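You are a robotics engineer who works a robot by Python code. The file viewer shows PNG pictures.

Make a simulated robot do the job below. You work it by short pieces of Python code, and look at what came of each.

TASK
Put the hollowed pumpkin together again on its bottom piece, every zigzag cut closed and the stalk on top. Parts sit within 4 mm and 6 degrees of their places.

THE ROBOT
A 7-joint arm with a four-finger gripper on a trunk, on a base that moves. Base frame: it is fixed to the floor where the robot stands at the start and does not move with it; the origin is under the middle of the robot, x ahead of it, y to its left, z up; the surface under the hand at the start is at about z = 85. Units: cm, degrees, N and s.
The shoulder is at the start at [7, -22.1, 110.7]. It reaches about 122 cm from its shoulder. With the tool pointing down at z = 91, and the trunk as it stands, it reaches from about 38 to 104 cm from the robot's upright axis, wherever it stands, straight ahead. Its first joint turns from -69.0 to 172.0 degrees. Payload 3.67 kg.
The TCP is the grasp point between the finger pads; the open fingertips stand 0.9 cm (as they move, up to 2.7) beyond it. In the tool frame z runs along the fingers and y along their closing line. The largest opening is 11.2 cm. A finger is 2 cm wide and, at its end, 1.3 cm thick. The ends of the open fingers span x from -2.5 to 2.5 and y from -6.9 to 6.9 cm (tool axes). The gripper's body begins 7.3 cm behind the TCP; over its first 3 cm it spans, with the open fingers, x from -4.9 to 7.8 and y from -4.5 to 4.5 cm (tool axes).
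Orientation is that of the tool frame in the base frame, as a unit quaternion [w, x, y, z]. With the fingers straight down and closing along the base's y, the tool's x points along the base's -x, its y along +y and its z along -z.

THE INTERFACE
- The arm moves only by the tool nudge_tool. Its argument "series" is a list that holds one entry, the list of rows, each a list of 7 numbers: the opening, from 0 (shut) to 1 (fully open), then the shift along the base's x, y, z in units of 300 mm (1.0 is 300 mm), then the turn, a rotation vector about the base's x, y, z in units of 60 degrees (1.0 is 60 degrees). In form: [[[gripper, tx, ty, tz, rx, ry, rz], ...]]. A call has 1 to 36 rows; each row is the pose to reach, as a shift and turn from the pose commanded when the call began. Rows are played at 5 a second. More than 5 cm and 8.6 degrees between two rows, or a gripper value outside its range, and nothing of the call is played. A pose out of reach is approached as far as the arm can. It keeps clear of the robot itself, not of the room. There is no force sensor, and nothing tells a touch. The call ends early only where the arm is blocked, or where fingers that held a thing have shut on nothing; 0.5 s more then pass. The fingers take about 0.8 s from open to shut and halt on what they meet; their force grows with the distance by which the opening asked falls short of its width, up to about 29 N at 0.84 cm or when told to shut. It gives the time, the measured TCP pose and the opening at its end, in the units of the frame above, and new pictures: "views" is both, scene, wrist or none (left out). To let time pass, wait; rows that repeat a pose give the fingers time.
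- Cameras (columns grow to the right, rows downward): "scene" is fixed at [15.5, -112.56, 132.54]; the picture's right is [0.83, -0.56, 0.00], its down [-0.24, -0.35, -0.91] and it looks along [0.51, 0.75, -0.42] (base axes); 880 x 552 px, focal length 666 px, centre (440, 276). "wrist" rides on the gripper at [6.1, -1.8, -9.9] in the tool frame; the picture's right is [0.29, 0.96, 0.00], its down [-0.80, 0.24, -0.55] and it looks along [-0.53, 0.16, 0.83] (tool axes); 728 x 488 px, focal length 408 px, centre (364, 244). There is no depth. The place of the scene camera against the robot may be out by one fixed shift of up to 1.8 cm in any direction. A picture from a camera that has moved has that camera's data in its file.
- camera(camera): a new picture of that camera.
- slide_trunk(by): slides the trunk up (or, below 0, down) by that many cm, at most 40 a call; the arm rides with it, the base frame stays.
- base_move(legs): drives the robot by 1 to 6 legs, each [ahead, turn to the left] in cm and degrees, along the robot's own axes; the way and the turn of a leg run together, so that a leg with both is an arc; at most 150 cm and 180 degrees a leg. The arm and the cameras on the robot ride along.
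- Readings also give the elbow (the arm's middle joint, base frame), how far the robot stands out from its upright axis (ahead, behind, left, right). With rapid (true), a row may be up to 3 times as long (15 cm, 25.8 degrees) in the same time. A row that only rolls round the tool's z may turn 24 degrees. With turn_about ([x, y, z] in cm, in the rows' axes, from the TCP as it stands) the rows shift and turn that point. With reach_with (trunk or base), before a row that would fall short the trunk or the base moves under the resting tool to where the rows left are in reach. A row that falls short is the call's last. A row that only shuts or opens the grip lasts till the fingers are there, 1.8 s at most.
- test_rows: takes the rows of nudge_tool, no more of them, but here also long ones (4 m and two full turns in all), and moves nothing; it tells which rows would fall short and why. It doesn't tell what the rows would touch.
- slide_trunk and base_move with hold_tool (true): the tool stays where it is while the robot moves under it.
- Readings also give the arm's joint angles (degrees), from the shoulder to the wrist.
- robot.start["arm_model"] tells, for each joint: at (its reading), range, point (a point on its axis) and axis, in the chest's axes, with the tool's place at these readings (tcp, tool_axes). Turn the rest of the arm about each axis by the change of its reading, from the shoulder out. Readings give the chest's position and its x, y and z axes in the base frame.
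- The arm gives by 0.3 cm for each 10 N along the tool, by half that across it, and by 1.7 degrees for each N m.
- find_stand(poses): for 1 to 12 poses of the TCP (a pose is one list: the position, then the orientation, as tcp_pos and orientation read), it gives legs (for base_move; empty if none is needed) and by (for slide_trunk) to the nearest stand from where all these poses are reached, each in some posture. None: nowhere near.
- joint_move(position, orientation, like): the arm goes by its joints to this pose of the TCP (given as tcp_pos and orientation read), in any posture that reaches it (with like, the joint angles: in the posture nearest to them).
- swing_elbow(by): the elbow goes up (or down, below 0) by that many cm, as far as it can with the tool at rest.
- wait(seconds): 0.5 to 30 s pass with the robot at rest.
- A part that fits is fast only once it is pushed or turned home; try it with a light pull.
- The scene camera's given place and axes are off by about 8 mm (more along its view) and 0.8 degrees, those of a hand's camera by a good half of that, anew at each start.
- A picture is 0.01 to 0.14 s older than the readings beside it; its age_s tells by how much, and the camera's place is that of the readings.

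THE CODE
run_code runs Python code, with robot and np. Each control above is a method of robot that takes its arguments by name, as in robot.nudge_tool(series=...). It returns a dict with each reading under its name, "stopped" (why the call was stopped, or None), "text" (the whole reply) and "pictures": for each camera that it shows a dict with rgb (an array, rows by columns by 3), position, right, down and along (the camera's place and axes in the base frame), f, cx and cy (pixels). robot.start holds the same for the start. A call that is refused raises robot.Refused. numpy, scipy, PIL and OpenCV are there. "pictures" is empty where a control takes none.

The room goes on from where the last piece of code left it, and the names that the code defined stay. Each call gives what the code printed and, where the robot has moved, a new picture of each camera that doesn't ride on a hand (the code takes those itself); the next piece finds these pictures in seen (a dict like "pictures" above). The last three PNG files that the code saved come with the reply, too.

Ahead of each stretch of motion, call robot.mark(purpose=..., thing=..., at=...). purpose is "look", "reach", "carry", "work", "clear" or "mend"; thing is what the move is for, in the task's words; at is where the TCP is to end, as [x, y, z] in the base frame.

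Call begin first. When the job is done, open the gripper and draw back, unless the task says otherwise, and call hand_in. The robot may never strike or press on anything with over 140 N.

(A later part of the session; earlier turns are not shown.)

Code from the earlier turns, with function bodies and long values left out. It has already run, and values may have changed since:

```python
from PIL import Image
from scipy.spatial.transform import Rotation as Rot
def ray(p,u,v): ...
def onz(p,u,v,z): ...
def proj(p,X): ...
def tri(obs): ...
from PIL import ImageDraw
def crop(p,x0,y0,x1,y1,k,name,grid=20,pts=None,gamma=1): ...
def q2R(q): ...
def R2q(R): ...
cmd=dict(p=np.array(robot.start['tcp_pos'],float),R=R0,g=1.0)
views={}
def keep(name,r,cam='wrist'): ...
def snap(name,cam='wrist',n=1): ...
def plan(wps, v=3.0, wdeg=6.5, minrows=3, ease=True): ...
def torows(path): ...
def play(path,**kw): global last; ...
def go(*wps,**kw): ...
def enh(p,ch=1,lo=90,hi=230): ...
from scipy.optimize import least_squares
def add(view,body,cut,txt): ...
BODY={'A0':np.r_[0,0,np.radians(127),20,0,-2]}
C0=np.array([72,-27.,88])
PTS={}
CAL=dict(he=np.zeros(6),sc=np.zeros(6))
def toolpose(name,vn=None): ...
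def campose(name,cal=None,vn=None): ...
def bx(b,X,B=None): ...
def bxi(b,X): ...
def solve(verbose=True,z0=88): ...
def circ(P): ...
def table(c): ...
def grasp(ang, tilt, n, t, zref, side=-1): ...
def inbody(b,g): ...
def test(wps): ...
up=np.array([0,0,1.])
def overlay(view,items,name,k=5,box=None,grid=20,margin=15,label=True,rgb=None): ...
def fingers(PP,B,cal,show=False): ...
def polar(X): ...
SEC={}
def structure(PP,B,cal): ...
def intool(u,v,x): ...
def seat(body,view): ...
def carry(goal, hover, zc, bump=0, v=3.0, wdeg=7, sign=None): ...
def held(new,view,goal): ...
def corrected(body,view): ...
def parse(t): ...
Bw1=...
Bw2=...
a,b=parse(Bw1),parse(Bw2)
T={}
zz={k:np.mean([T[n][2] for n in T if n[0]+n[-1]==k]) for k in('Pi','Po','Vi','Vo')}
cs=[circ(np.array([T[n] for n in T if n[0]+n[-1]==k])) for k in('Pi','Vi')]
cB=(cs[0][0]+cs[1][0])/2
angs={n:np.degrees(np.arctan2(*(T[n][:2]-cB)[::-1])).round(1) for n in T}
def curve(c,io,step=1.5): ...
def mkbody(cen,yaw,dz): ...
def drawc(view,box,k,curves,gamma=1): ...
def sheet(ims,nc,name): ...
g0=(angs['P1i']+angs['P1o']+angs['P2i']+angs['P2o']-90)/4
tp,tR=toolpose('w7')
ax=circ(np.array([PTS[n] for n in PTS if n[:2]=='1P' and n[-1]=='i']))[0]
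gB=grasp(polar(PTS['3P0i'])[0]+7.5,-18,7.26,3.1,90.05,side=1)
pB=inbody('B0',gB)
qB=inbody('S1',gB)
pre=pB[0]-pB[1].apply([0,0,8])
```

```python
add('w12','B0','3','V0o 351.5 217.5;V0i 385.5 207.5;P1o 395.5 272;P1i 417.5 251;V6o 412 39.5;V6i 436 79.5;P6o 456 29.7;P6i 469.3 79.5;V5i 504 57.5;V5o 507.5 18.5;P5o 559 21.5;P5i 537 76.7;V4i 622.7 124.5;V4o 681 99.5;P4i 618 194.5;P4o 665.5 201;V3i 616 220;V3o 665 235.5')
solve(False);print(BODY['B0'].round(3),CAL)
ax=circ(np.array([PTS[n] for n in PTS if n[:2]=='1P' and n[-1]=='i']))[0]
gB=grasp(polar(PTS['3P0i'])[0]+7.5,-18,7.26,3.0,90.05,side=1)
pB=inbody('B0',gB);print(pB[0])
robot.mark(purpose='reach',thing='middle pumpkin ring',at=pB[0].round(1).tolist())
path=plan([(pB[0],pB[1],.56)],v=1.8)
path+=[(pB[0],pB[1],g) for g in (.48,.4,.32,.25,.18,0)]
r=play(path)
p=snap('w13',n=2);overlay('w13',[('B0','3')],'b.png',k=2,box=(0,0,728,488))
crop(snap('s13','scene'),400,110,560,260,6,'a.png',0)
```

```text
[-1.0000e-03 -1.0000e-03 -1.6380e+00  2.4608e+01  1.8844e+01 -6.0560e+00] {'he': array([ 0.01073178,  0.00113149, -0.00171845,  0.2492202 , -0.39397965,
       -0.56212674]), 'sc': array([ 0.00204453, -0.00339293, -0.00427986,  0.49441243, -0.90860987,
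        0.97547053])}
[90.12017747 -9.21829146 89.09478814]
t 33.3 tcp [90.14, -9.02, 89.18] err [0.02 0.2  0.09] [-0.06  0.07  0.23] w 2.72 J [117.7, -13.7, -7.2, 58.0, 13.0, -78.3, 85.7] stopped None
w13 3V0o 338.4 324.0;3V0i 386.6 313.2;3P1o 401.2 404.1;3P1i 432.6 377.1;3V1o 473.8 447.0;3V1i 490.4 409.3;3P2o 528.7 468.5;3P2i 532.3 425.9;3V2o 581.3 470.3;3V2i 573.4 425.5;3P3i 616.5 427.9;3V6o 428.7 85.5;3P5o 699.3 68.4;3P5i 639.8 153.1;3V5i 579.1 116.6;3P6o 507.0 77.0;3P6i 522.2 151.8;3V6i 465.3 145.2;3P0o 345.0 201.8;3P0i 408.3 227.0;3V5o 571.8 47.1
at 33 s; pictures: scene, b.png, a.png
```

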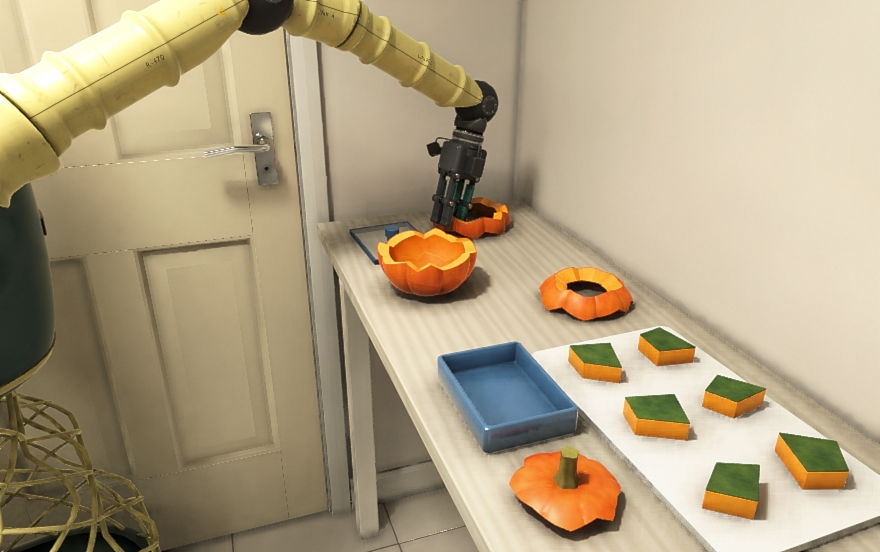

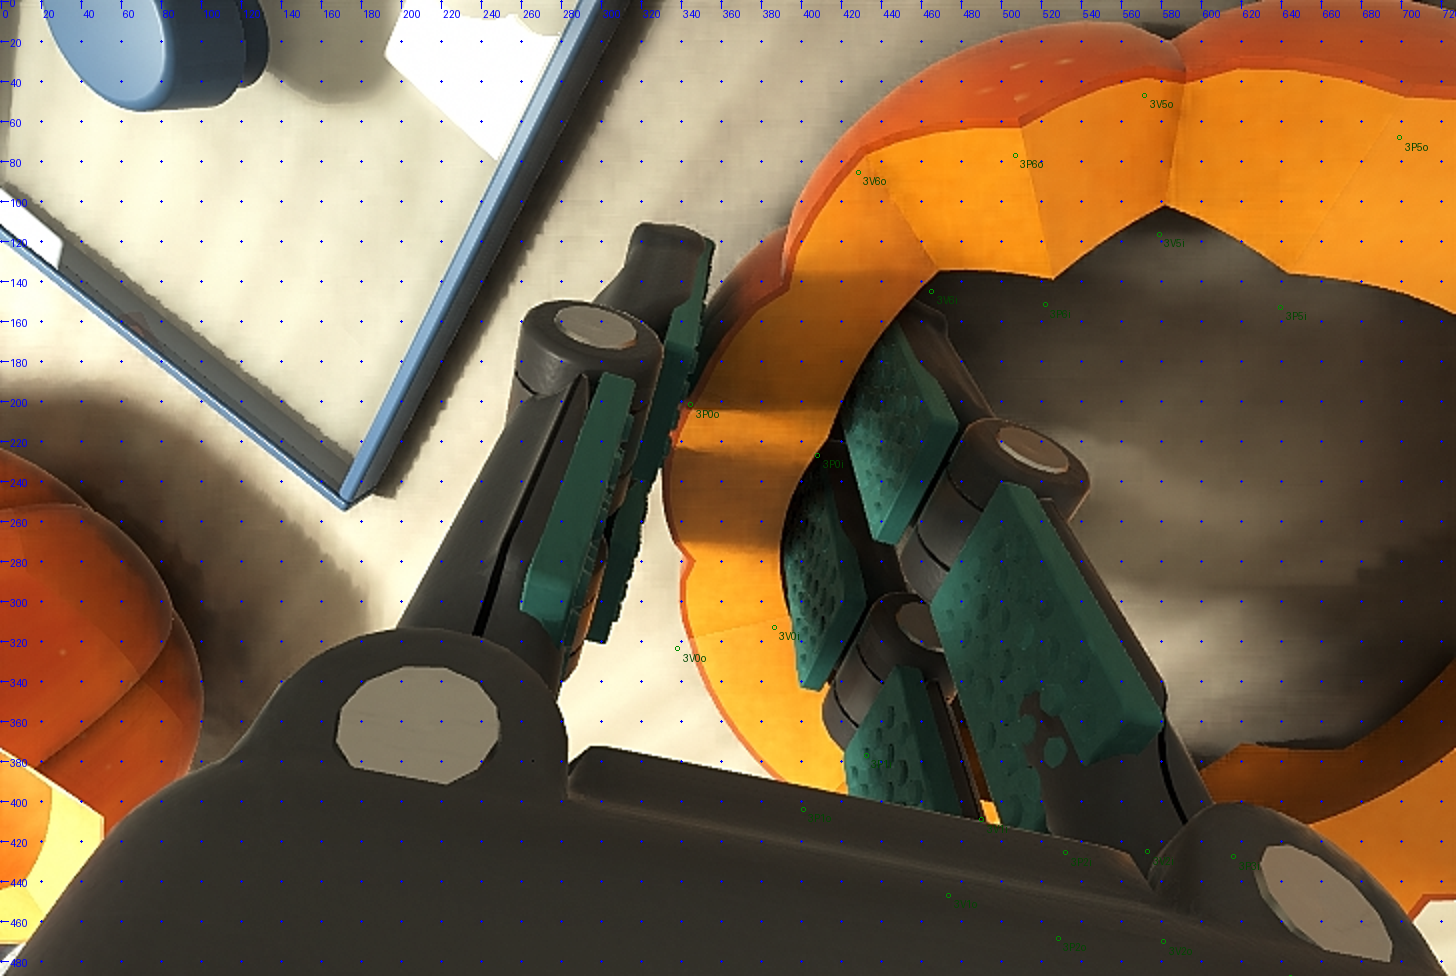

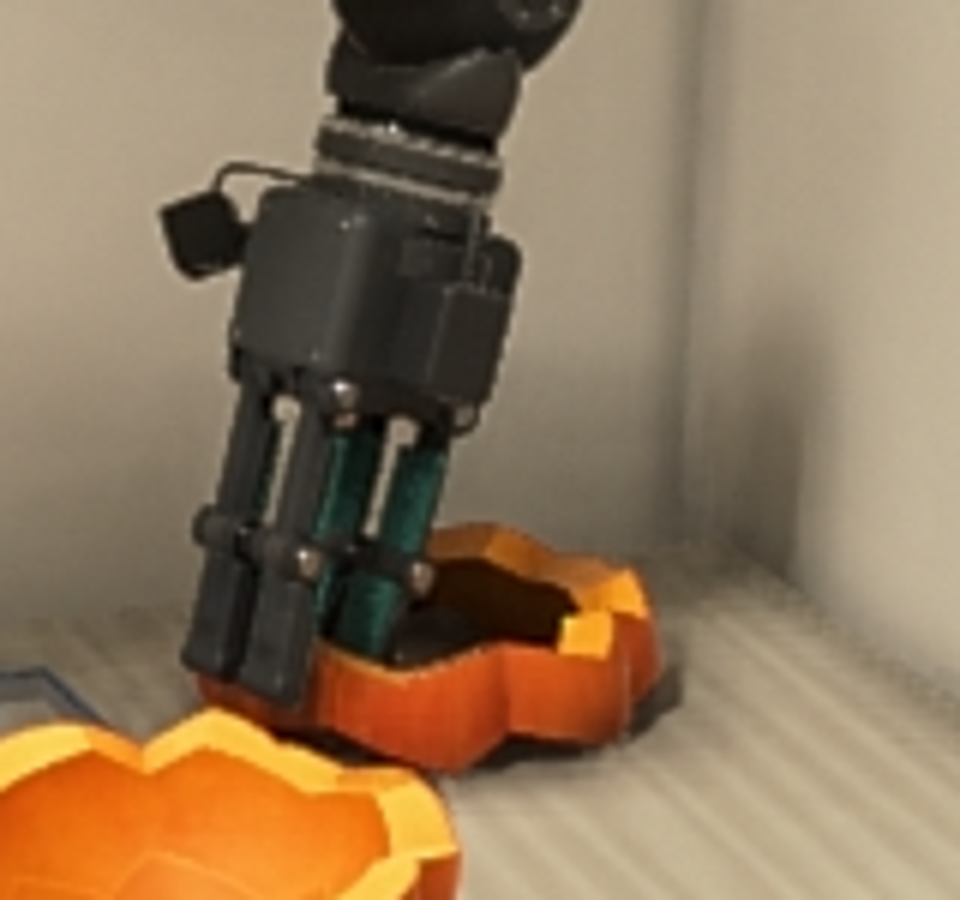

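```python
def pnp(body,obs,verbose=True):
    # obs: list of (view,cut,text); fits one pose with the model fixed
    L=[(campose(v),c+n,uv) for v,c,t in obs for n,uv in parse(t).items()]
    f=lambda x:np.concatenate([proj(c,bx('x',PTS[n],{'x':x}))-uv for c,n,uv in L])
    r=least_squares(f,BODY[body],loss='soft_l1');BODY[body]=r.x
    E=f(r.x).reshape(-1,2)
    if verbose: print(body,Rot.from_rotvec(r.x[:3]).as_euler('zyx',degrees=True).round(1),r.x[3:].round(2),'rms',E.std().round(2),[(l[1],e.round(1)) for l,e in zip(L,E) if np.linalg.norm(e)>2])
BODY['B1']=BODY['B0'].copy()
pnp('B1',[('w13','3','V6o 431.5 75.5;V6i 468 134;P6o 509.5 63;P6i 526 139;V5i 581 102;P5i 642.5 135.5;P5o 702 48;P0i 412.5 220;V0i 390.5 308;V0o 344 319')])
sB=inbody('S1',seat('B1','w13'));print(sB[0])
def liftcarry(goal,hover,zc,v=3.0,wdeg=7,sign=None,delay=2,rise=7,bump=1.):
    loc=goal[1].inv().apply(np.r_[ax,zc]-goal[0])
    c0=cmd['p']+cmd['R'].apply(loc);c1=np.r_[ax,zc+hover]
    D=goal[1]*cmd['R'].inv();q=D.as_quat();yaw=(2*np.arctan2(q[2],q[3])+np.pi)%(2*np.pi)-np.pi
    if sign and yaw*sign<0: yaw+=sign*2*np.pi
    sw=(Rot.from_rotvec([0,0,-yaw])*D).as_rotvec()
    n=int(max(np.linalg.norm((c1-c0)[:2])/v,abs(np.degrees(yaw))/wdeg))+3
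    sp=np.ones(n);sp[0]=sp[-1]=.33;sp[1]=sp[-2]=.7;sp=np.r_[np.zeros(delay),sp];out=[]
    for i,f in enumerate(np.cumsum(sp)/sp.sum()):
        R=Rot.from_rotvec([0,0,yaw*f])*Rot.from_rotvec(sw*f)*cmd['R']
        c=c0+(c1-c0)*f;h=min(1,(i+1)/rise);c[2]=c0[2]+(c1[2]-c0[2])*h*h*(3-2*h)+bump*np.sin(np.pi*f)
        out.append((c-R.apply(loc),R,cmd['g']))
    return out
path=liftcarry(sB,4,93)
print(len(path),robot.test_rows(series=[torows(path)])['text'].split('\n')[0])
assert np.linalg.norm(sB[0]-qB[0])<1.2
robot.mark(purpose='carry',thing='middle pumpkin ring',at=sB[0].round(1).tolist())
r=play(path)
p=snap('w14',n=2);held('B2','w14',seat('B1','w13'))
overlay('w14',[('B2','3'),('S1','2'),('S1','1C')],'b.png',k=3,box=(280,0,728,488))
snap('s14','scene',n=3);overlay('s14',[('B2','3'),('S1','2')],'c.png',k=9,box=(360,175,500,305),grid=10)
```

```text
B1 [-92.6   1.2  -0.6] [24.45 19.16 -6.31] rms 0.64 []
[ 72.90775558 -34.04885085  95.46346571]
18 every row is in reach
t 37.5 tcp [72.93, -33.89, 99.35] err [ 0.02  0.16 -0.11] [-0.14 -0.24  0.09] w 2.72 J [149.1, 4.5, -2.4, 106.0, -28.3, -43.0, 8.8] stopped None
w14 3V0o 343.5 319.8;3V0i 391.8 307.4;3P1o 408.9 398.3;3P1i 439.8 369.9;3V1o 482.4 439.5;3V1i 498.1 400.8;3P2o 538.6 458.5;3P2i 541.0 415.5;3V2o 590.7 458.8;3V2i 581.7 413.9;3P3o 655.3 473.7;3P3i 625.3 414.2;3V6o 430.3 75.3;3P5o 701.6 48.1;3P5i 643.2 136.0;3V5i 581.2 102.1;3P6o 510.0 62.9;3P6i 525.7 138.7;3V6i 467.9 134.6;3P0o 348.9 194.7;3P0i 412.6 218.6;3V5o 569.8 35.3;2V0o 611.1 338.1;2V0i 595.8 310.6;2P1o 653.5 326.8;2P1i 635.3 307.4;2V1i 703.3 210.5;2P2i 719.2 179.4;2V2o 681.6 25.3;2V2i 643.5 71.7;2P3o 561.4 22.1;2P3i 557.1 57.0;2V3o 499.3 18.7;2V3i 508.7 63.6;2P4o 445.7 49.4;2P4i 468.1 86.9;2V4o 418.7 90.3;2V4i 438.6 109.0;2P5o 373.3 211.5;2P5i 398.7 210.1;2V5o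 393.5 272.2;2V5i 420.9 258.2;2P6o 422.0 305.4;2P6i 438.0 290.5;2V6o 484.2 336.5;2V6i 493.7 311.1;2P0o 569.7 361.7;2P0i 562.2 328.2;1C 531.3 175.6
s14 3V0o 473.5 214.8;3V0i 461.2 216.3;3P1o 464.9 202.4;3P1i 455.8 206.6;3V1o 455.9 200.6;3V1i 448.4 205.6;3P2o 443.3 195.0;3P2i 439.5 200.9;3V2o 434.5 197.7;3V2i 432.4 203.2;3P3o 423.0 192.2;3P3i 423.9 200.1;3V6o 430.1 229.2;3V3i 400.3 207.2;3P4i 397.8 205.9;3V4o 378.3 213.8;3V4i 390.8 215.6;3P5o 395.7 217.4;3P5i 404.5 218.3;3V5i 410.2 225.7;3P6o 417.4 220.6;3P6i 420.0 220.8;3V6i 429.0 226.7;3P0o 452.4 218.2;3P0i 444.7 218.9;3V3o 391.4 202.8;3V5o 406.2 249.3;3P4o 389.1 201.4;2V0o 423.2 234.3;2V0i 423.9 238.6;2P1o 412.5 230.8;2P1i 414.6 234.3;2V1o 386.7 245.0;2V1i 392.8 246.6;2P2o 379.4 241.6;2P2i 389.1 244.8;2V2o 384.6 263.2;2V2i 393.8 261.7;2P3o 405.7 262.3;2P3i 409.0 261.3;2V3o 416.9 271.7;2V3i 419.1 268.5;2P4o 430.4 264.2;2P4i 429.7 262.7;2V4o 442.6 270.1;2V4i 439.9 267.7;2P5o 468.9 253.4;2P5i 462.0 253.8;2V5o 475.3 250.5;2V5i 464.7 251.7;2P6o 468.7 240.1;2P6i 462.2 242.6;2V6o 456.9 238.2;2V6i 450.8 242.0;2P0o 435.1 227.9;2P0i 433.5 234.0
at 37 s; pictures: scene, b.png, c.png
```

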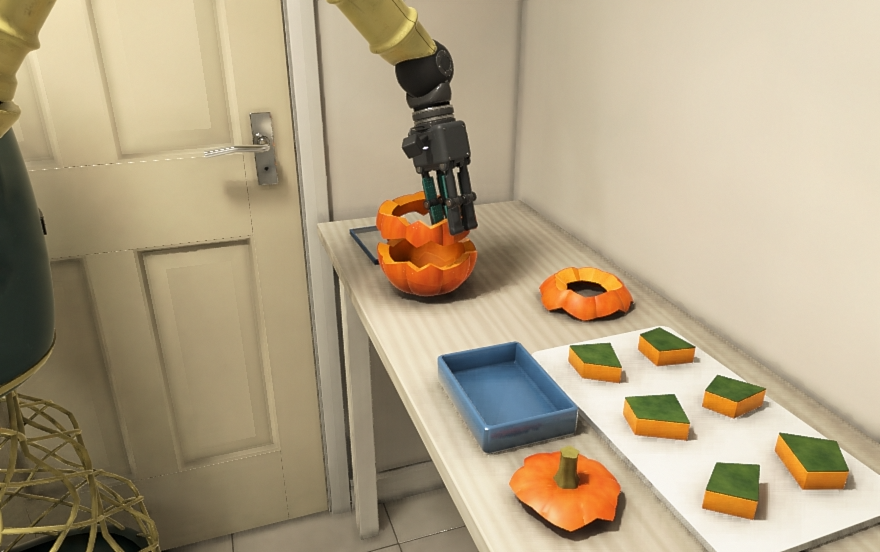

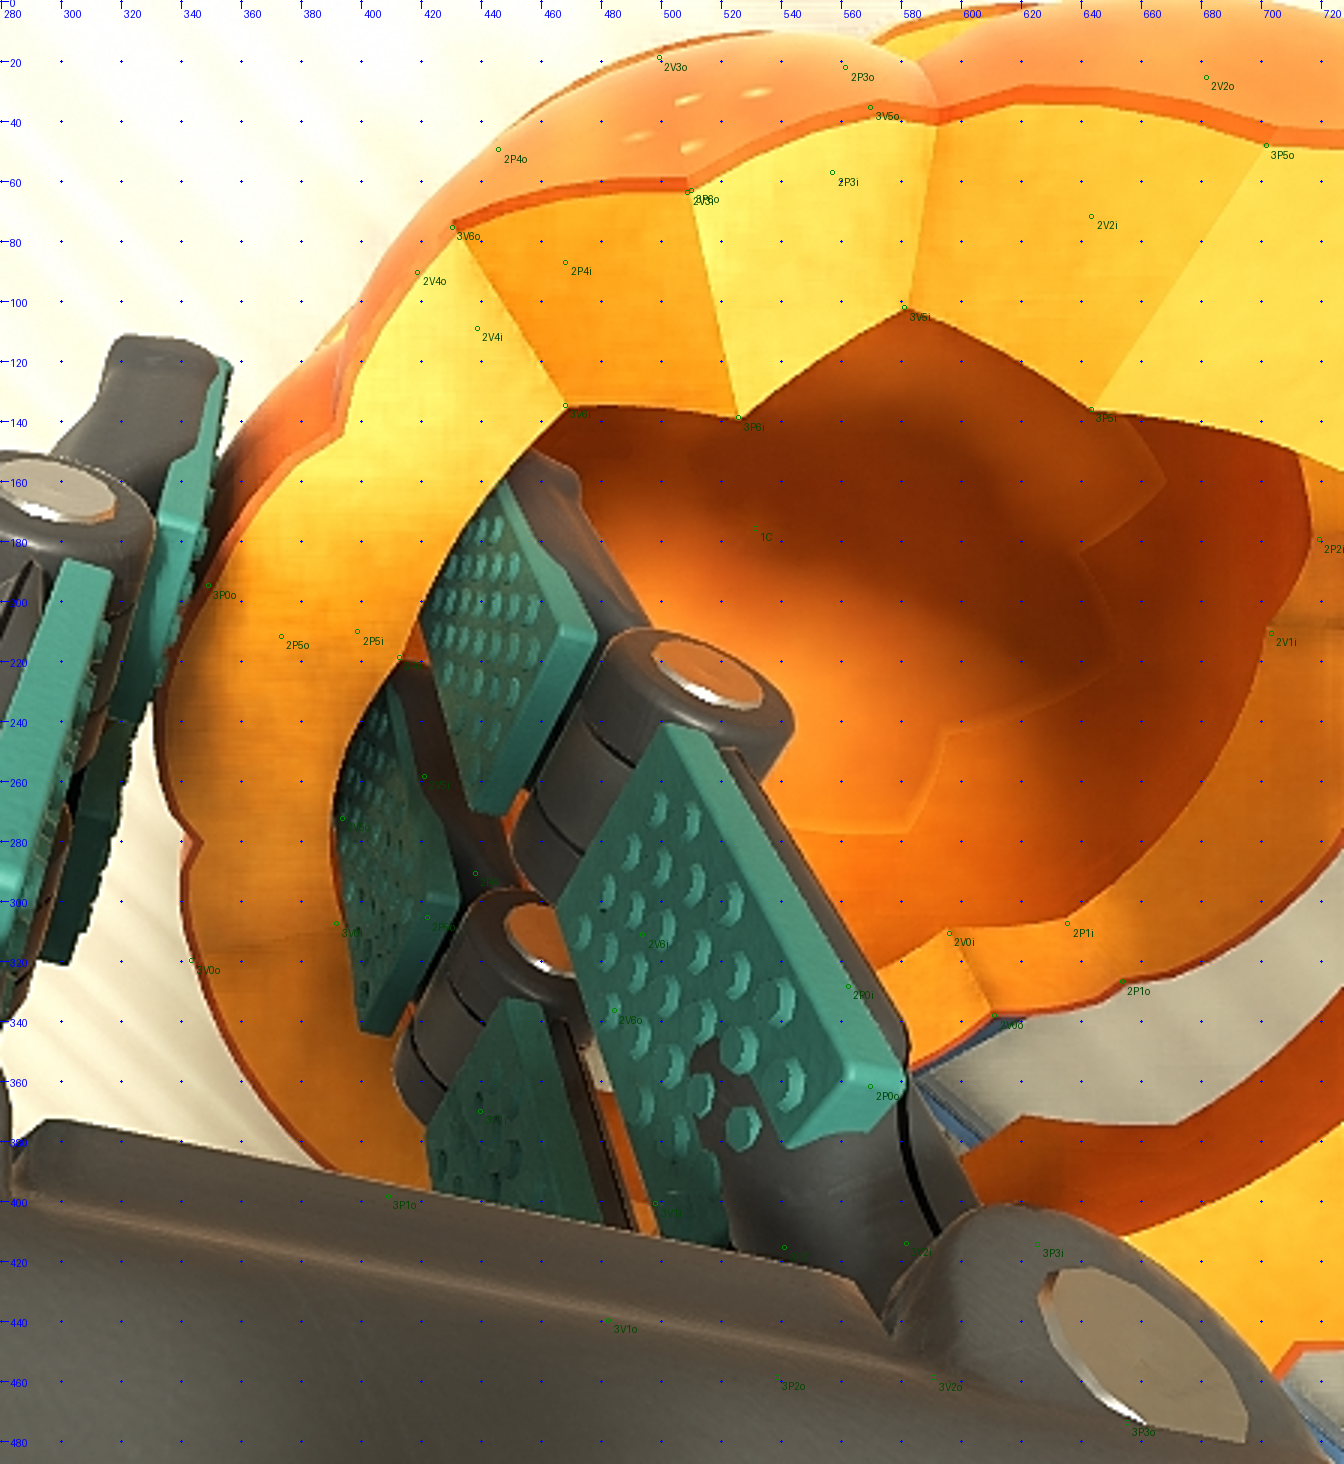

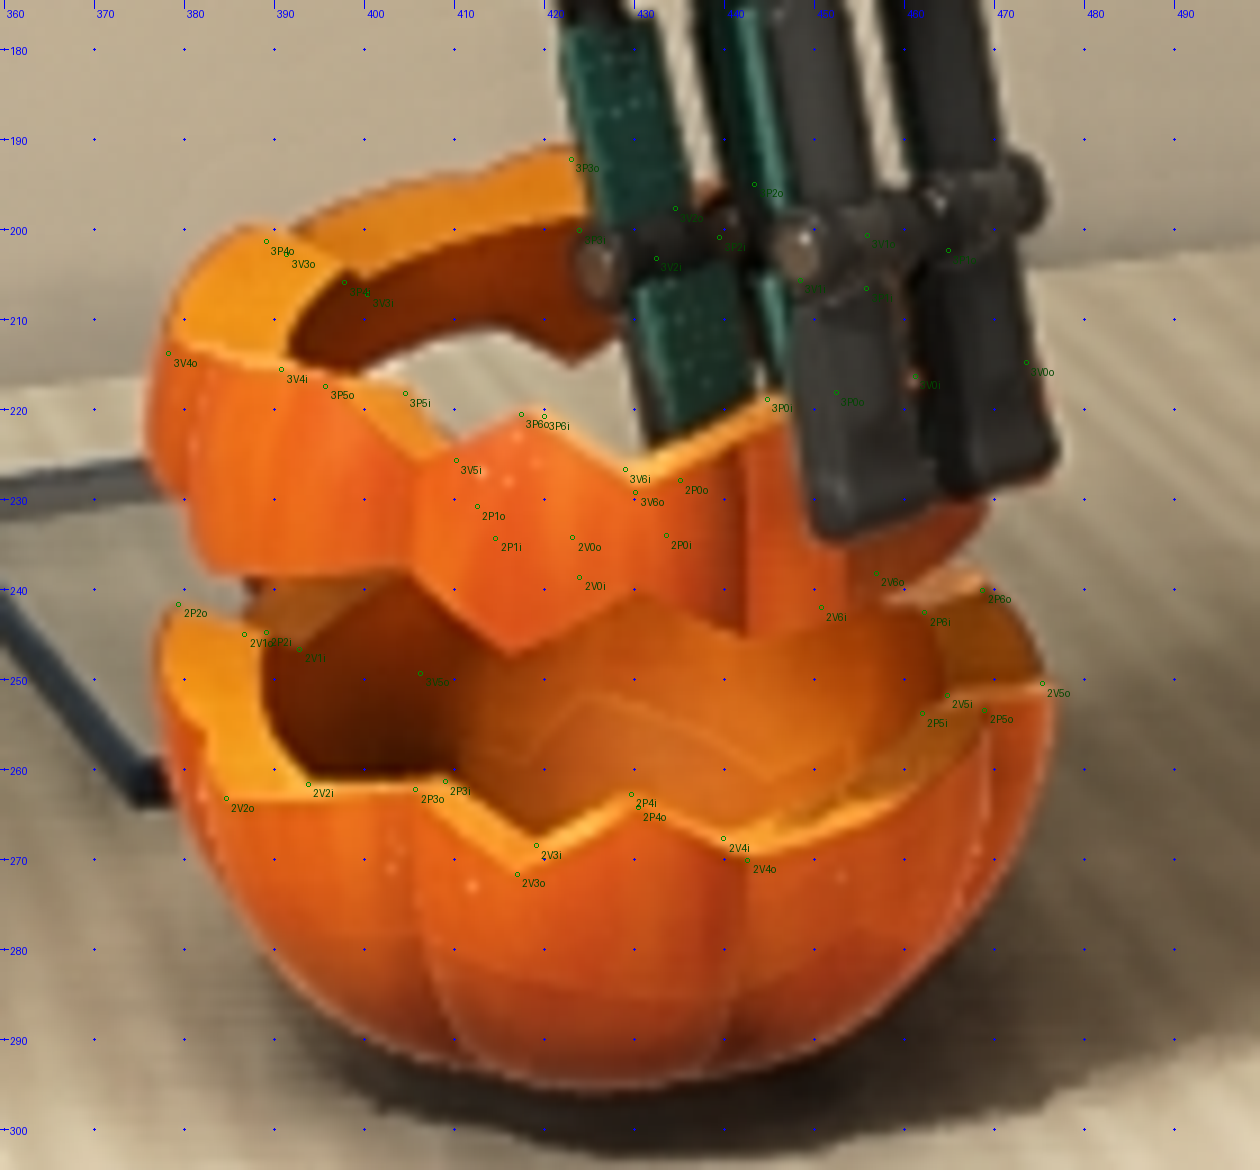

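```python
PTS['3V5o']=bxi('B0',onz(campose('w12'),508,19,88))
add('w14','B2','3','V6o 432 76;V6i 468.3 135;P6o 509.5 63.3;P6i 526 139;V5i 581 102.5;V5o 592 41;P5i 642.7 136;P5o 701.5 48;P0i 412.5 220;V0i 391 308;V0o 344 319')
add('w14','B2','2','V0i 620.3 371.3;P1i 672 374.3')
add('w14','S1','2','V0i 595 308.5;V0o 610 337.3;P1i 634.5 305.5;P2i 717 178;V1i 701.5 208.5')
add('w14','S1','1','P6i 668.5 159.5;V5i 638.5 184;P5i 652 221.5;V4i 594.3 243.3;P4i 582 276.5')
add('s14','B2','2','V3o 416.5 247.3;P4o 430 240;V4o 442.5 245.5;P3o 405 238;V2o 383.5 238.3;V0i 423 215')
add('s14','B2','3','P6o 417.3 220.5;V6o 430 229;V5o 406.3 226.3')
add('s14','S1','2','V3o 416.7 271.7;P4o 430.3 264.2;V4o 442.6 270;P3o 405.7 262.3;V2o 384.3 263.3')
solve()
def corrected(body,view,stack):
    g=inbody(stack,seat(body,view));tp,tR=toolpose(view)
    return cmd['p']+g[0]-tp,(g[1]*tR.inv())*cmd['R']
tg=corrected('B2','w14','S1');print(tg[0],cmd['p'],toolpose('w14')[0],(tg[1]*cmd['R'].inv()).as_rotvec(degrees=True))
```

```text
rms 0.28 big []
he [ 0.57  0.05 -0.09] [ 0.27 -0.41 -0.59] +- [0.08 0.08 0.13] [0.06 0.06 0.11]
sc [ 0.1  -0.22 -0.26] [ 0.41 -0.92  0.99] +- [0.15 0.11 0.15] [0.29 0.36 0.3 ]
A0 [1.275e+02 1.000e-01 1.000e-01] [22.05 -0.73 -3.03] +- [0.2 0.2 0.1] [0.07 0.07 0.04]
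A1 [121.9   0.2   0.2] [22.62 -0.82 -3.01] +- [0.3 0.3 0.1] [0.07 0.07 0.07]
A2 [122.4   1.8  -0.2] [22.48 -0.89  4.6 ] +- [0.2 0.3 0.1] [0.08 0.08 0.09]
A3 [ 0.1 -0.1  0.3] [0.13 0.28 3.08] +- [0.2 0.2 0.1] [0.02 0.03 0.04]
B0 [-93.7   0.1   0.1] [24.62 18.87 -6.04] +- [0.2 0.2 0.1] [0.07 0.07 0.06]
B2 [-1.2 -0.   1.4] [-0.37 -0.33  4.16] +- [0.2 0.3 0.1] [0.05 0.07 0.05]
S1 [-1.6 -0.2  0.2] [-0.38 -0.61  0.04] +- [0.2 0.2 0.1] [0.04 0.06 0.05]
{'w0': [-0.01, -0.02, -0.01], 'w1': [0.01, 0.03, -0.02], 'w2': [-0.05, -0.05, -0.03], 'w3': [-0.05, -0.1, 0.04], 'w5': [0.02, 0.05, 0.1], 'w7': [0.0, 0.0, -0.0], 'w8': [0.04, 0.1, -0.05], 'w11': [-0.0, -0.01, -0.0], 'w12': [0.02, -0.01, -0.08], 'w14': [0.01, 0.03, 0.06]}
[ 72.83975489 -34.18172795  95.47498662] [ 72.90775558 -34.04885085  99.46346571] [ 72.94843089 -33.92653657  99.47100175] [-1.16686364 -0.14062804 -0.4219723 ]
at 37 s; pictures: none, as the robot has not moved
```

```python
robot.mark(purpose='carry',thing='middle pumpkin ring',at=tg[0].round(1).tolist())
r=play([(tg[0]+[0,0,h],tg[1],0) for h in (3.3,2.2,1.2,.5,.1,-.1)])
p=snap('w15',n=2);overlay('w15',[('S1','3')],'b.png',k=2,box=(280,0,728,488))
snap('s15','scene',n=3);crop(views['s15'],360,190,500,305,8,'c.png',0)
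print(toolpose('w15')[0])
```

```text
t 39.0 tcp [72.78, -34.07, 95.57] err [-0.06  0.11  0.2 ] [ 0.   -0.35  0.08] w 2.72 J [146.0, 3.1, -3.4, 107.1, -29.6, -38.9, 11.6] stopped None
w15 3V0o 344.5 318.6;3V0i 391.5 307.3;3P1o 408.8 397.2;3P1i 439.4 369.4;3V1o 482.5 439.3;3V1i 498.0 400.9;3P2o 537.6 458.8;3P2i 540.2 415.7;3V2o 590.5 460.0;3V2i 581.2 414.9;3P3o 654.1 475.2;3P3i 624.2 415.4;3V6o 429.8 79.0;3P5o 693.7 52.5;3P5i 637.5 138.3;3V5i 577.1 105.1;3P6o 505.9 67.1;3P6i 522.7 141.1;3V6i 466.2 137.0;3P0o 349.2 195.6;3P0i 411.5 220.5;3V5o 587.4 45.0
[ 72.76639206 -34.05084465  95.62866922]
at 39 s; pictures: scene, b.png, c.png
```

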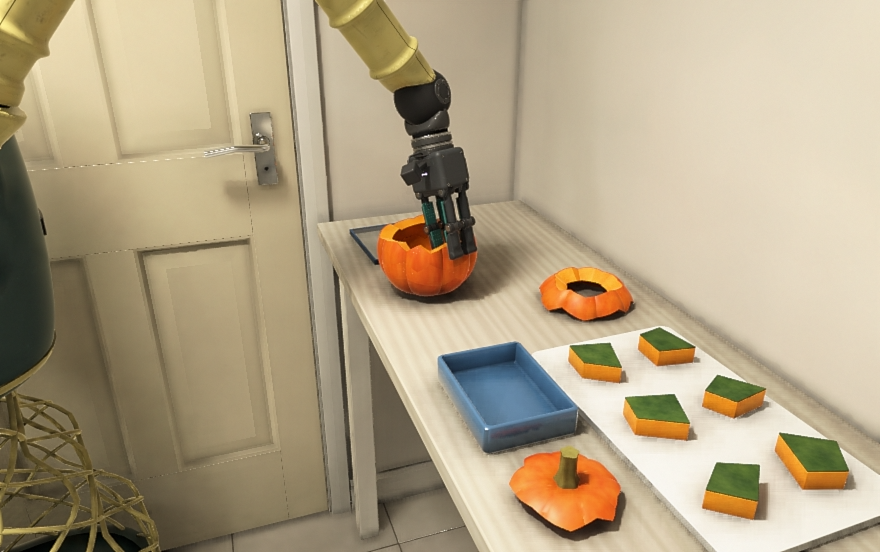

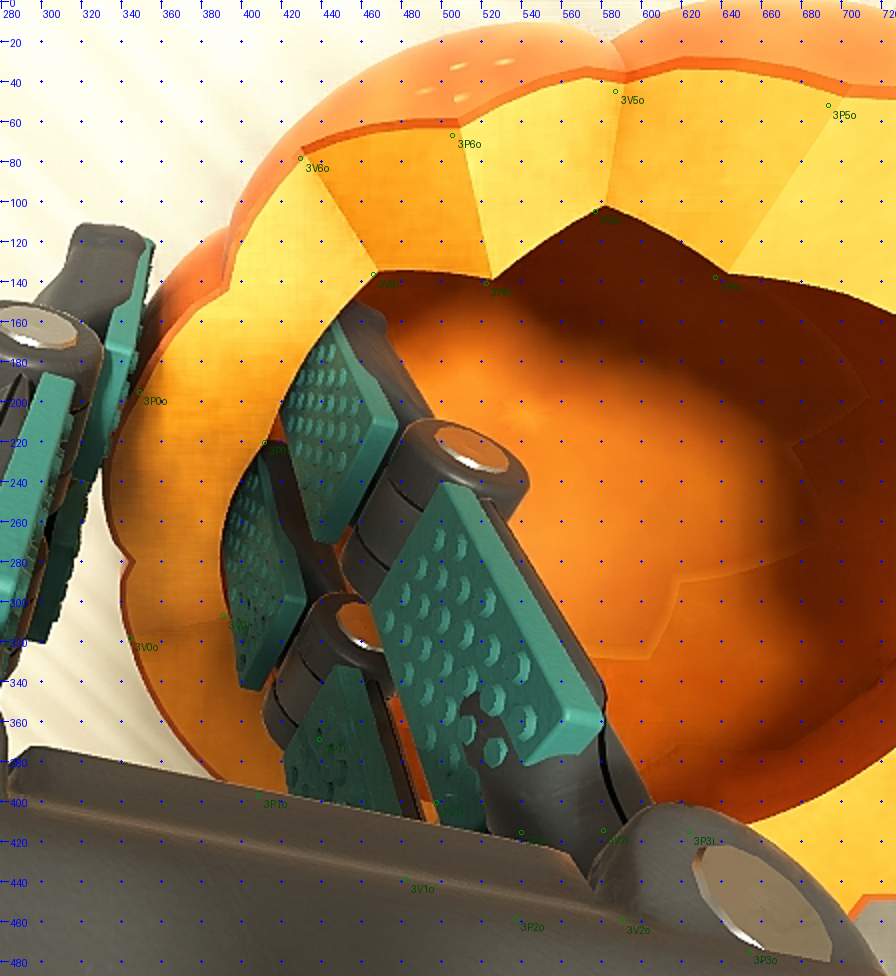

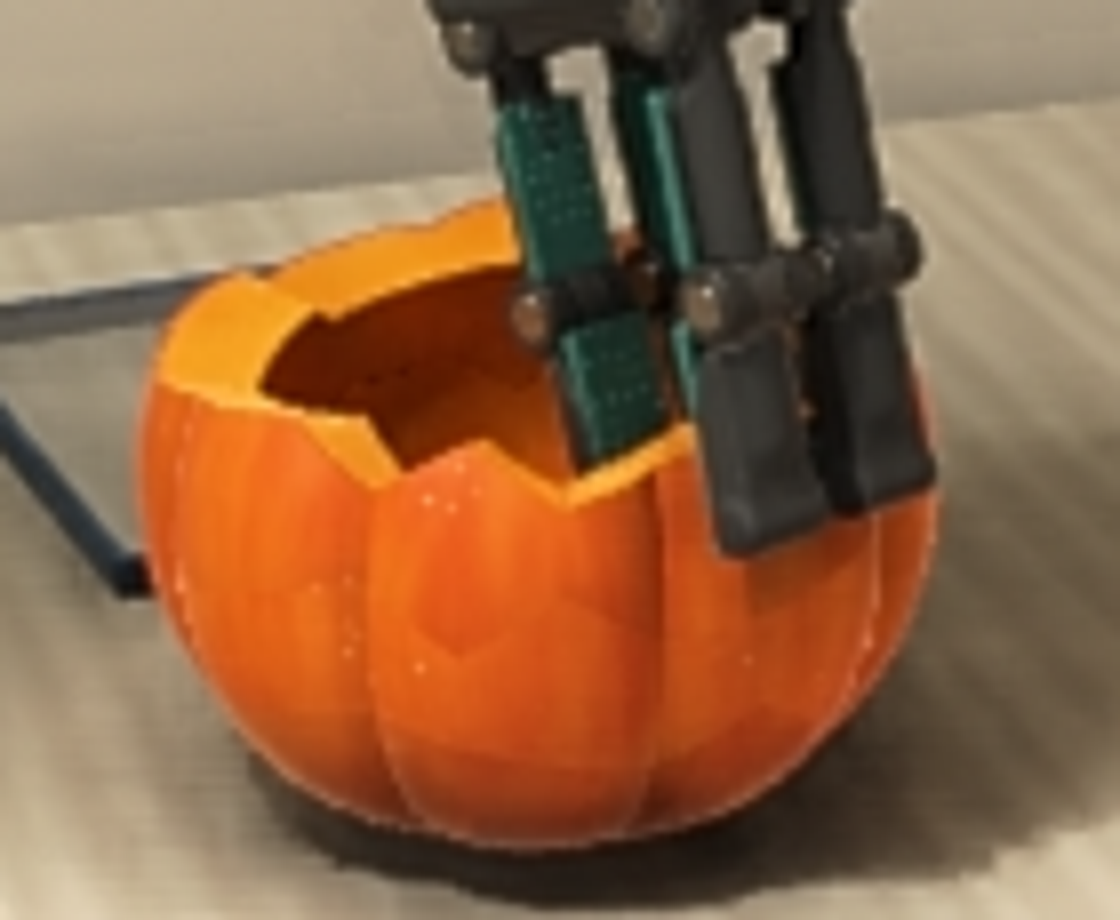

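```python
crop(views['s0'],530,258,645,330,12,'a.png',10)
crop(views['w2'],0,0,240,160,6,'b.png',10)
```

```text
at 39 s; pictures: a.png, b.png
```

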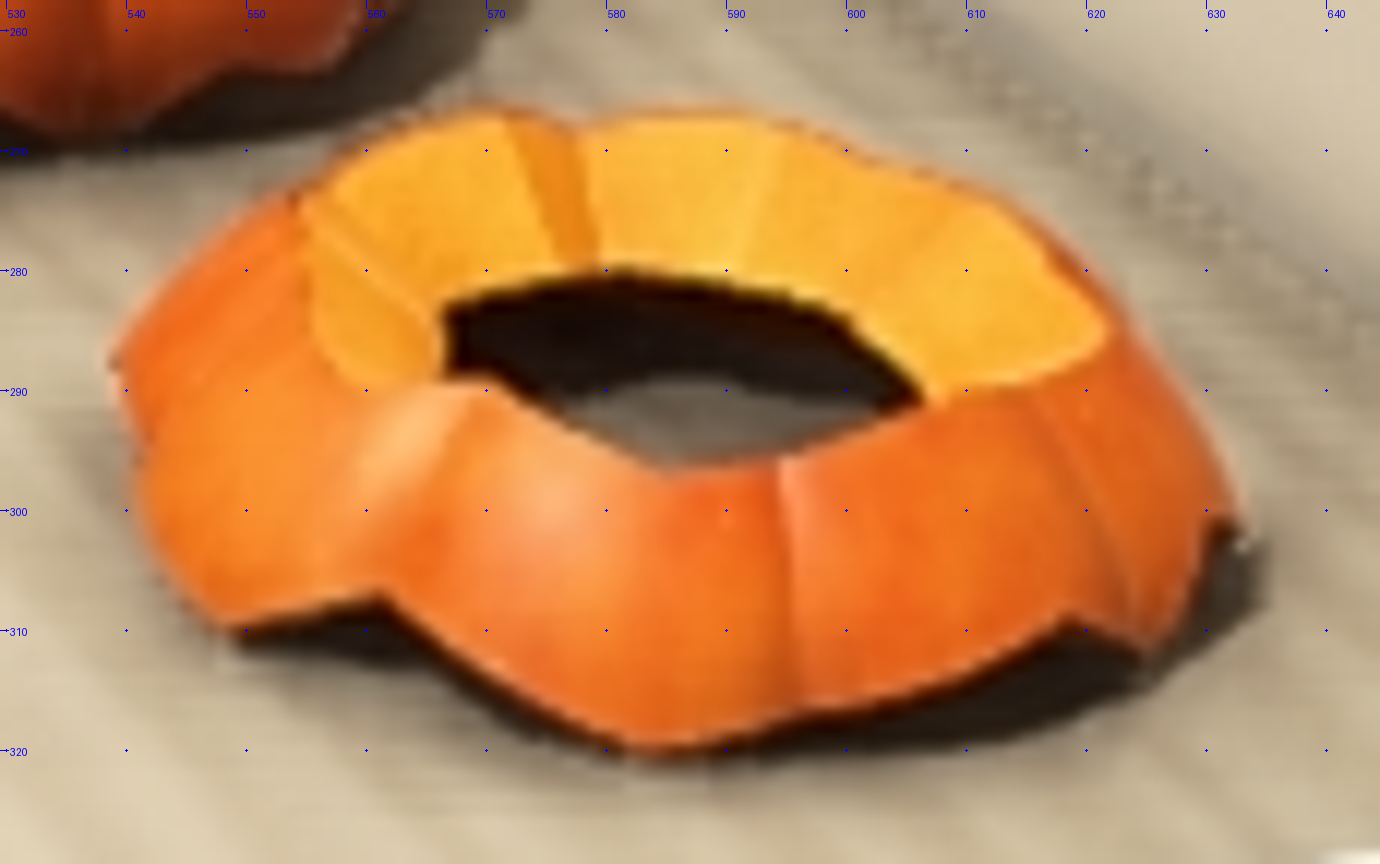

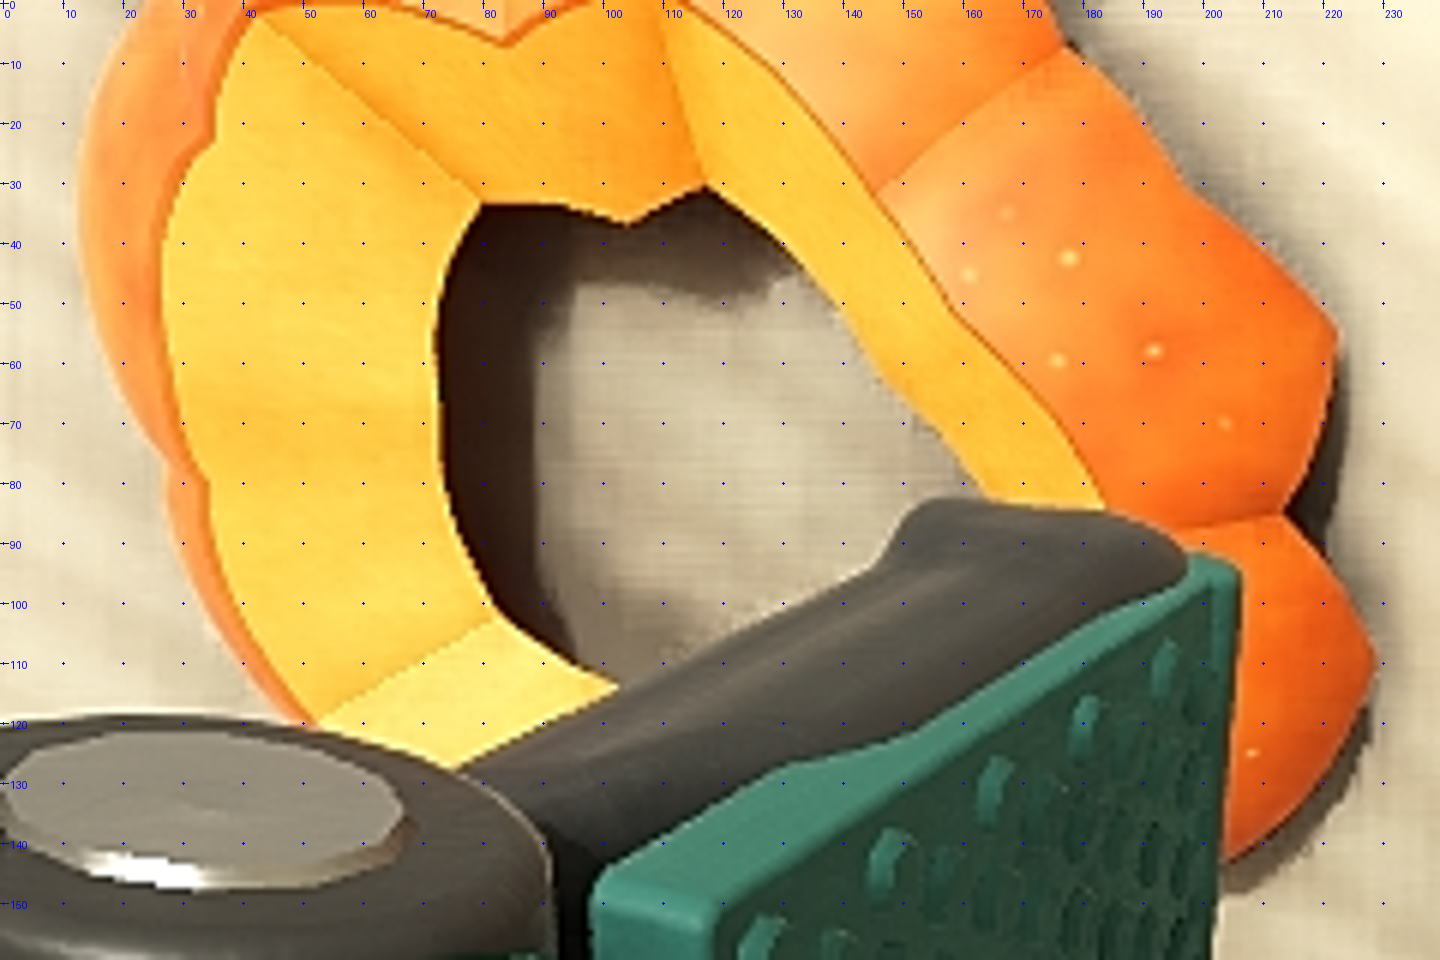

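```python
BODY['C0']=mkbody([88,-47],70,-9)
pnp('C0',[('s0','3','V3o 548 310;P4o 561 306.5;V4o 584 319.5;P5o 618.5 308.5;V5o 625 312;P6o 630 300.5'),('w2','3','V2o 222.5 56;P2o 213 85;V1o 229 110;P3o 197 31')])
ims=[drawc(v,b,k,[(bx('C0',curve('3','o')),(0,0,255))]) for v,b,k in(('s0',(530,258,645,330),7),('w2',(0,0,240,160),3))];sheet(ims,2,'a.png')
cs,cw=campose('s0'),campose('w2')
def pk(X): a,r,z=polar(bxi('C0',X));return np.round([((a-2.35)/15)%24,r,z],2)
for n,a,b in(('Vo',(585,297),(43,2)),('Po',(570,289),(83.5,7.5)),('Pi',(566,283),(146,62)),('Po',(554.5,275),(158,51.5)),('Vo',(622,285),(52,119.5))):
    X,e=tri([(cs,a[0]+.5,a[1]+.5),(cw,b[0]+.5,b[1]+.5)]);print(n,pk(X),e)
dz=BODY['C0'][5]
for z in (95.5,95.9):
    print(z,[pk(onz(cw,u,v,z+dz)).tolist() for u,v in((146,62),(117,30),(104,37),(79.5,33),(72.5,67),(82,102))])
    print(z,[pk(onz(cs,u,v,z+dz)).tolist() for u,v in((566,283),(576,280.5),(579.5,279.5),(591,280.5),(601,284))])
```

```text
C0 [71.2 -0.4 -0.7] [ 17.79 -20.17  -8.88] rms 0.68 [('3P3o', array([-0.5,  2.1]))]
Vo [ 9.96  5.73 97.09] [array([-0.2,  0.1]), array([-0.3,  0.3])]
Po [ 8.03  4.87 97.55] [array([-0.1,  0.1]), array([-0.3,  0.3])]
Pi [ 4.06  3.14 96.59] [array([-0.4,  0.2]), array([-0.7,  0.6])]
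Po [ 4.08  5.02 97.9 ] [array([-0.1,  0.1]), array([-0.3,  0.2])]
Vo [15.91  5.65 97.05] [array([-0.1,  0.1]), array([-0.2,  0.2])]
95.5 [[4.26, 2.67, 95.53], [7.27, 3.54, 95.52], [8.47, 2.99, 95.51], [10.19, 3.72, 95.48], [13.06, 3.36, 95.46], [15.78, 3.78, 95.45]]
95.5 [[1.46, 4.05, 95.55], [23.49, 4.17, 95.53], [22.88, 4.5, 95.53], [21.25, 4.47, 95.5], [19.54, 4.16, 95.48]]
95.9 [[4.2, 2.87, 95.94], [7.06, 3.63, 95.92], [8.18, 3.03, 95.91], [9.95, 3.64, 95.89], [12.88, 3.14, 95.86], [15.79, 3.49, 95.85]]
95.9 [[2.2, 3.57, 95.95], [23.89, 3.37, 95.93], [23.1, 3.64, 95.93], [21.1, 3.6, 95.9], [18.99, 3.47, 95.87]]
at 39 s; pictures: a.png
```

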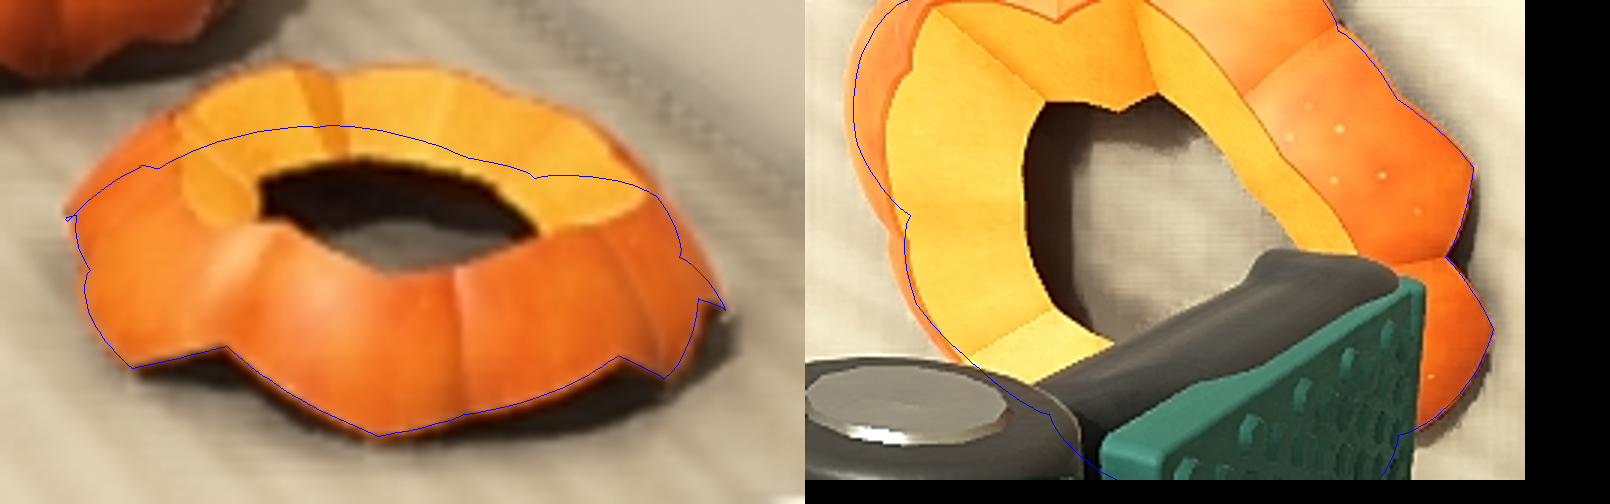

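```python
ax=circ(np.array([PTS[n] for n in PTS if n[:2]=='1P' and n[-1]=='i']))[0]
BODY['C0']=mkbody(bx('C0',np.r_[ax,94.5])[:2],71.2,-8.93)
gC=grasp(polar(PTS['3P5i'])[0],6,4.83,2.64,95,side=1);pC=inbody('C0',gC);print(pC[0])
p1=cmd['p'].copy();R1=cmd['R'];p2=p1-R1.apply([0,0,6.5])
robot.mark(purpose='clear',thing='middle pumpkin ring',at=p2.round(1).tolist())
r=play([(p1,R1,.3),(p1,R1,.38),(p1,R1,.46)]+[(p1-R1.apply([0,0,h]),R1,g) for h,g in ((.8,.5),(2.5,.54),(4.7,.58),(6.5,.62))])
p=snap('w16',n=2);overlay('w16',[('S1','3')],'a.png',k=3,box=(300,0,728,380))
robot.mark(purpose='reach',thing='top pumpkin ring',at=pC[0].round(1).tolist())
r=go((pC[0]-pC[1].apply([0,0,10]),pC[1],.66))
p=snap('w17',n=2);overlay('w17',[('C0','3')],'b.png',k=4)
snap('s17','scene',n=3);overlay('s17',[('S1','3')],'c.png',k=8,box=(360,200,500,305),grid=10)
```

```text
[ 90.2376     -51.90941443  88.19066533]
t 41.7 tcp [72.57, -32.31, 101.69] err [-0.06 -0.1   0.12] [0.34 0.03 0.14] w 6.92 J [151.0, 3.0, -1.4, 106.1, -27.4, -45.4, 9.5] stopped None
w16 3V0o 353.3 235.2;3V0i 388.6 224.5;3P1o 401.7 292.2;3P1i 424.3 269.5;3V1o 457.9 329.2;3V1i 468.7 296.6;3P2o 496.8 334.0;3P2i 498.1 300.9;3V2o 536.9 337.7;3V2i 528.9 302.0;3P3o 577.0 335.4;3P3i 556.2 294.0;3V6o 414.4 47.8;3V3i 635.9 233.5;3P4i 638.4 207.1;3V4o 705.8 105.1;3V4i 641.8 132.7;3P5o 572.9 25.2;3P5i 548.6 84.0;3V5i 512.2 64.4;3P6o 461.8 36.5;3P6i 476.3 88.6;3V6i 440.1 89.1;3P0o 359.0 131.2;3P0i 402.7 150.6;3V3o 689.5 249.3;3V5o 515.4 23.1;3P4o 691.2 213.7
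t 44.6 tcp [90.07, -52.88, 98.11] err [-0.14  0.07 -0.03] [-0.05 -0.38  0.15] w 7.19 J [128.3, 27.9, 5.2, 61.5, -16.6, -66.9, -10.7] stopped None
w17 3V0o 457.5 237.9;3V0i 453.0 212.9;3P1o 508.4 211.5;3P1i 492.5 192.8;3V1o 553.8 166.4;3V1i 524.7 156.7;3P2o 560.1 142.1;3P2i 529.9 138.9;3V2o 574.2 103.5;3V2i 537.8 110.4;3P3o 572.0 80.5;3P3i 530.8 94.9;3V6o 334.8 194.2;3V3i 486.9 33.8;3P4i 462.1 42.9;3V4o 390.2 6.1;3V4i 405.5 43.3;3P5o 330.5 110.3;3P5i 364.7 115.7;3V5i 350.2 134.0;3P6o 331.1 173.7;3P6i 363.0 160.0;3V6i 361.3 177.8;3P0o 382.2 233.6;3P0i 398.7 205.0;3V5o 325.8 135.1;3P4o 471.5 8.4
s17 3V0o 473.3 238.2;3V0i 461.3 239.5;3P1o 464.9 225.3;3P1i 455.9 229.5;3V1o 455.9 222.8;3V1i 448.6 228.0;3P2o 443.6 217.2;3P2i 439.8 223.3;3V2o 434.9 219.5;3V2i 432.8 225.2;3P3o 423.5 214.2;3P3i 424.4 222.4;3V6o 430.2 253.6;3V3i 401.2 229.4;3P4i 398.7 228.5;3V4o 379.4 236.7;3V4i 391.7 238.4;3P5o 396.5 241.4;3P5i 405.3 242.0;3V5i 410.8 249.4;3P6o 417.8 245.1;3P6i 420.4 244.7;3V6i 429.2 250.6;3P0o 452.4 242.5;3P0i 445.0 242.5;3V3o 392.4 224.8;3V5o 406.4 251.2;3P4o 390.1 223.8
at 45 s; pictures: scene, a.png, b.png, c.png
```

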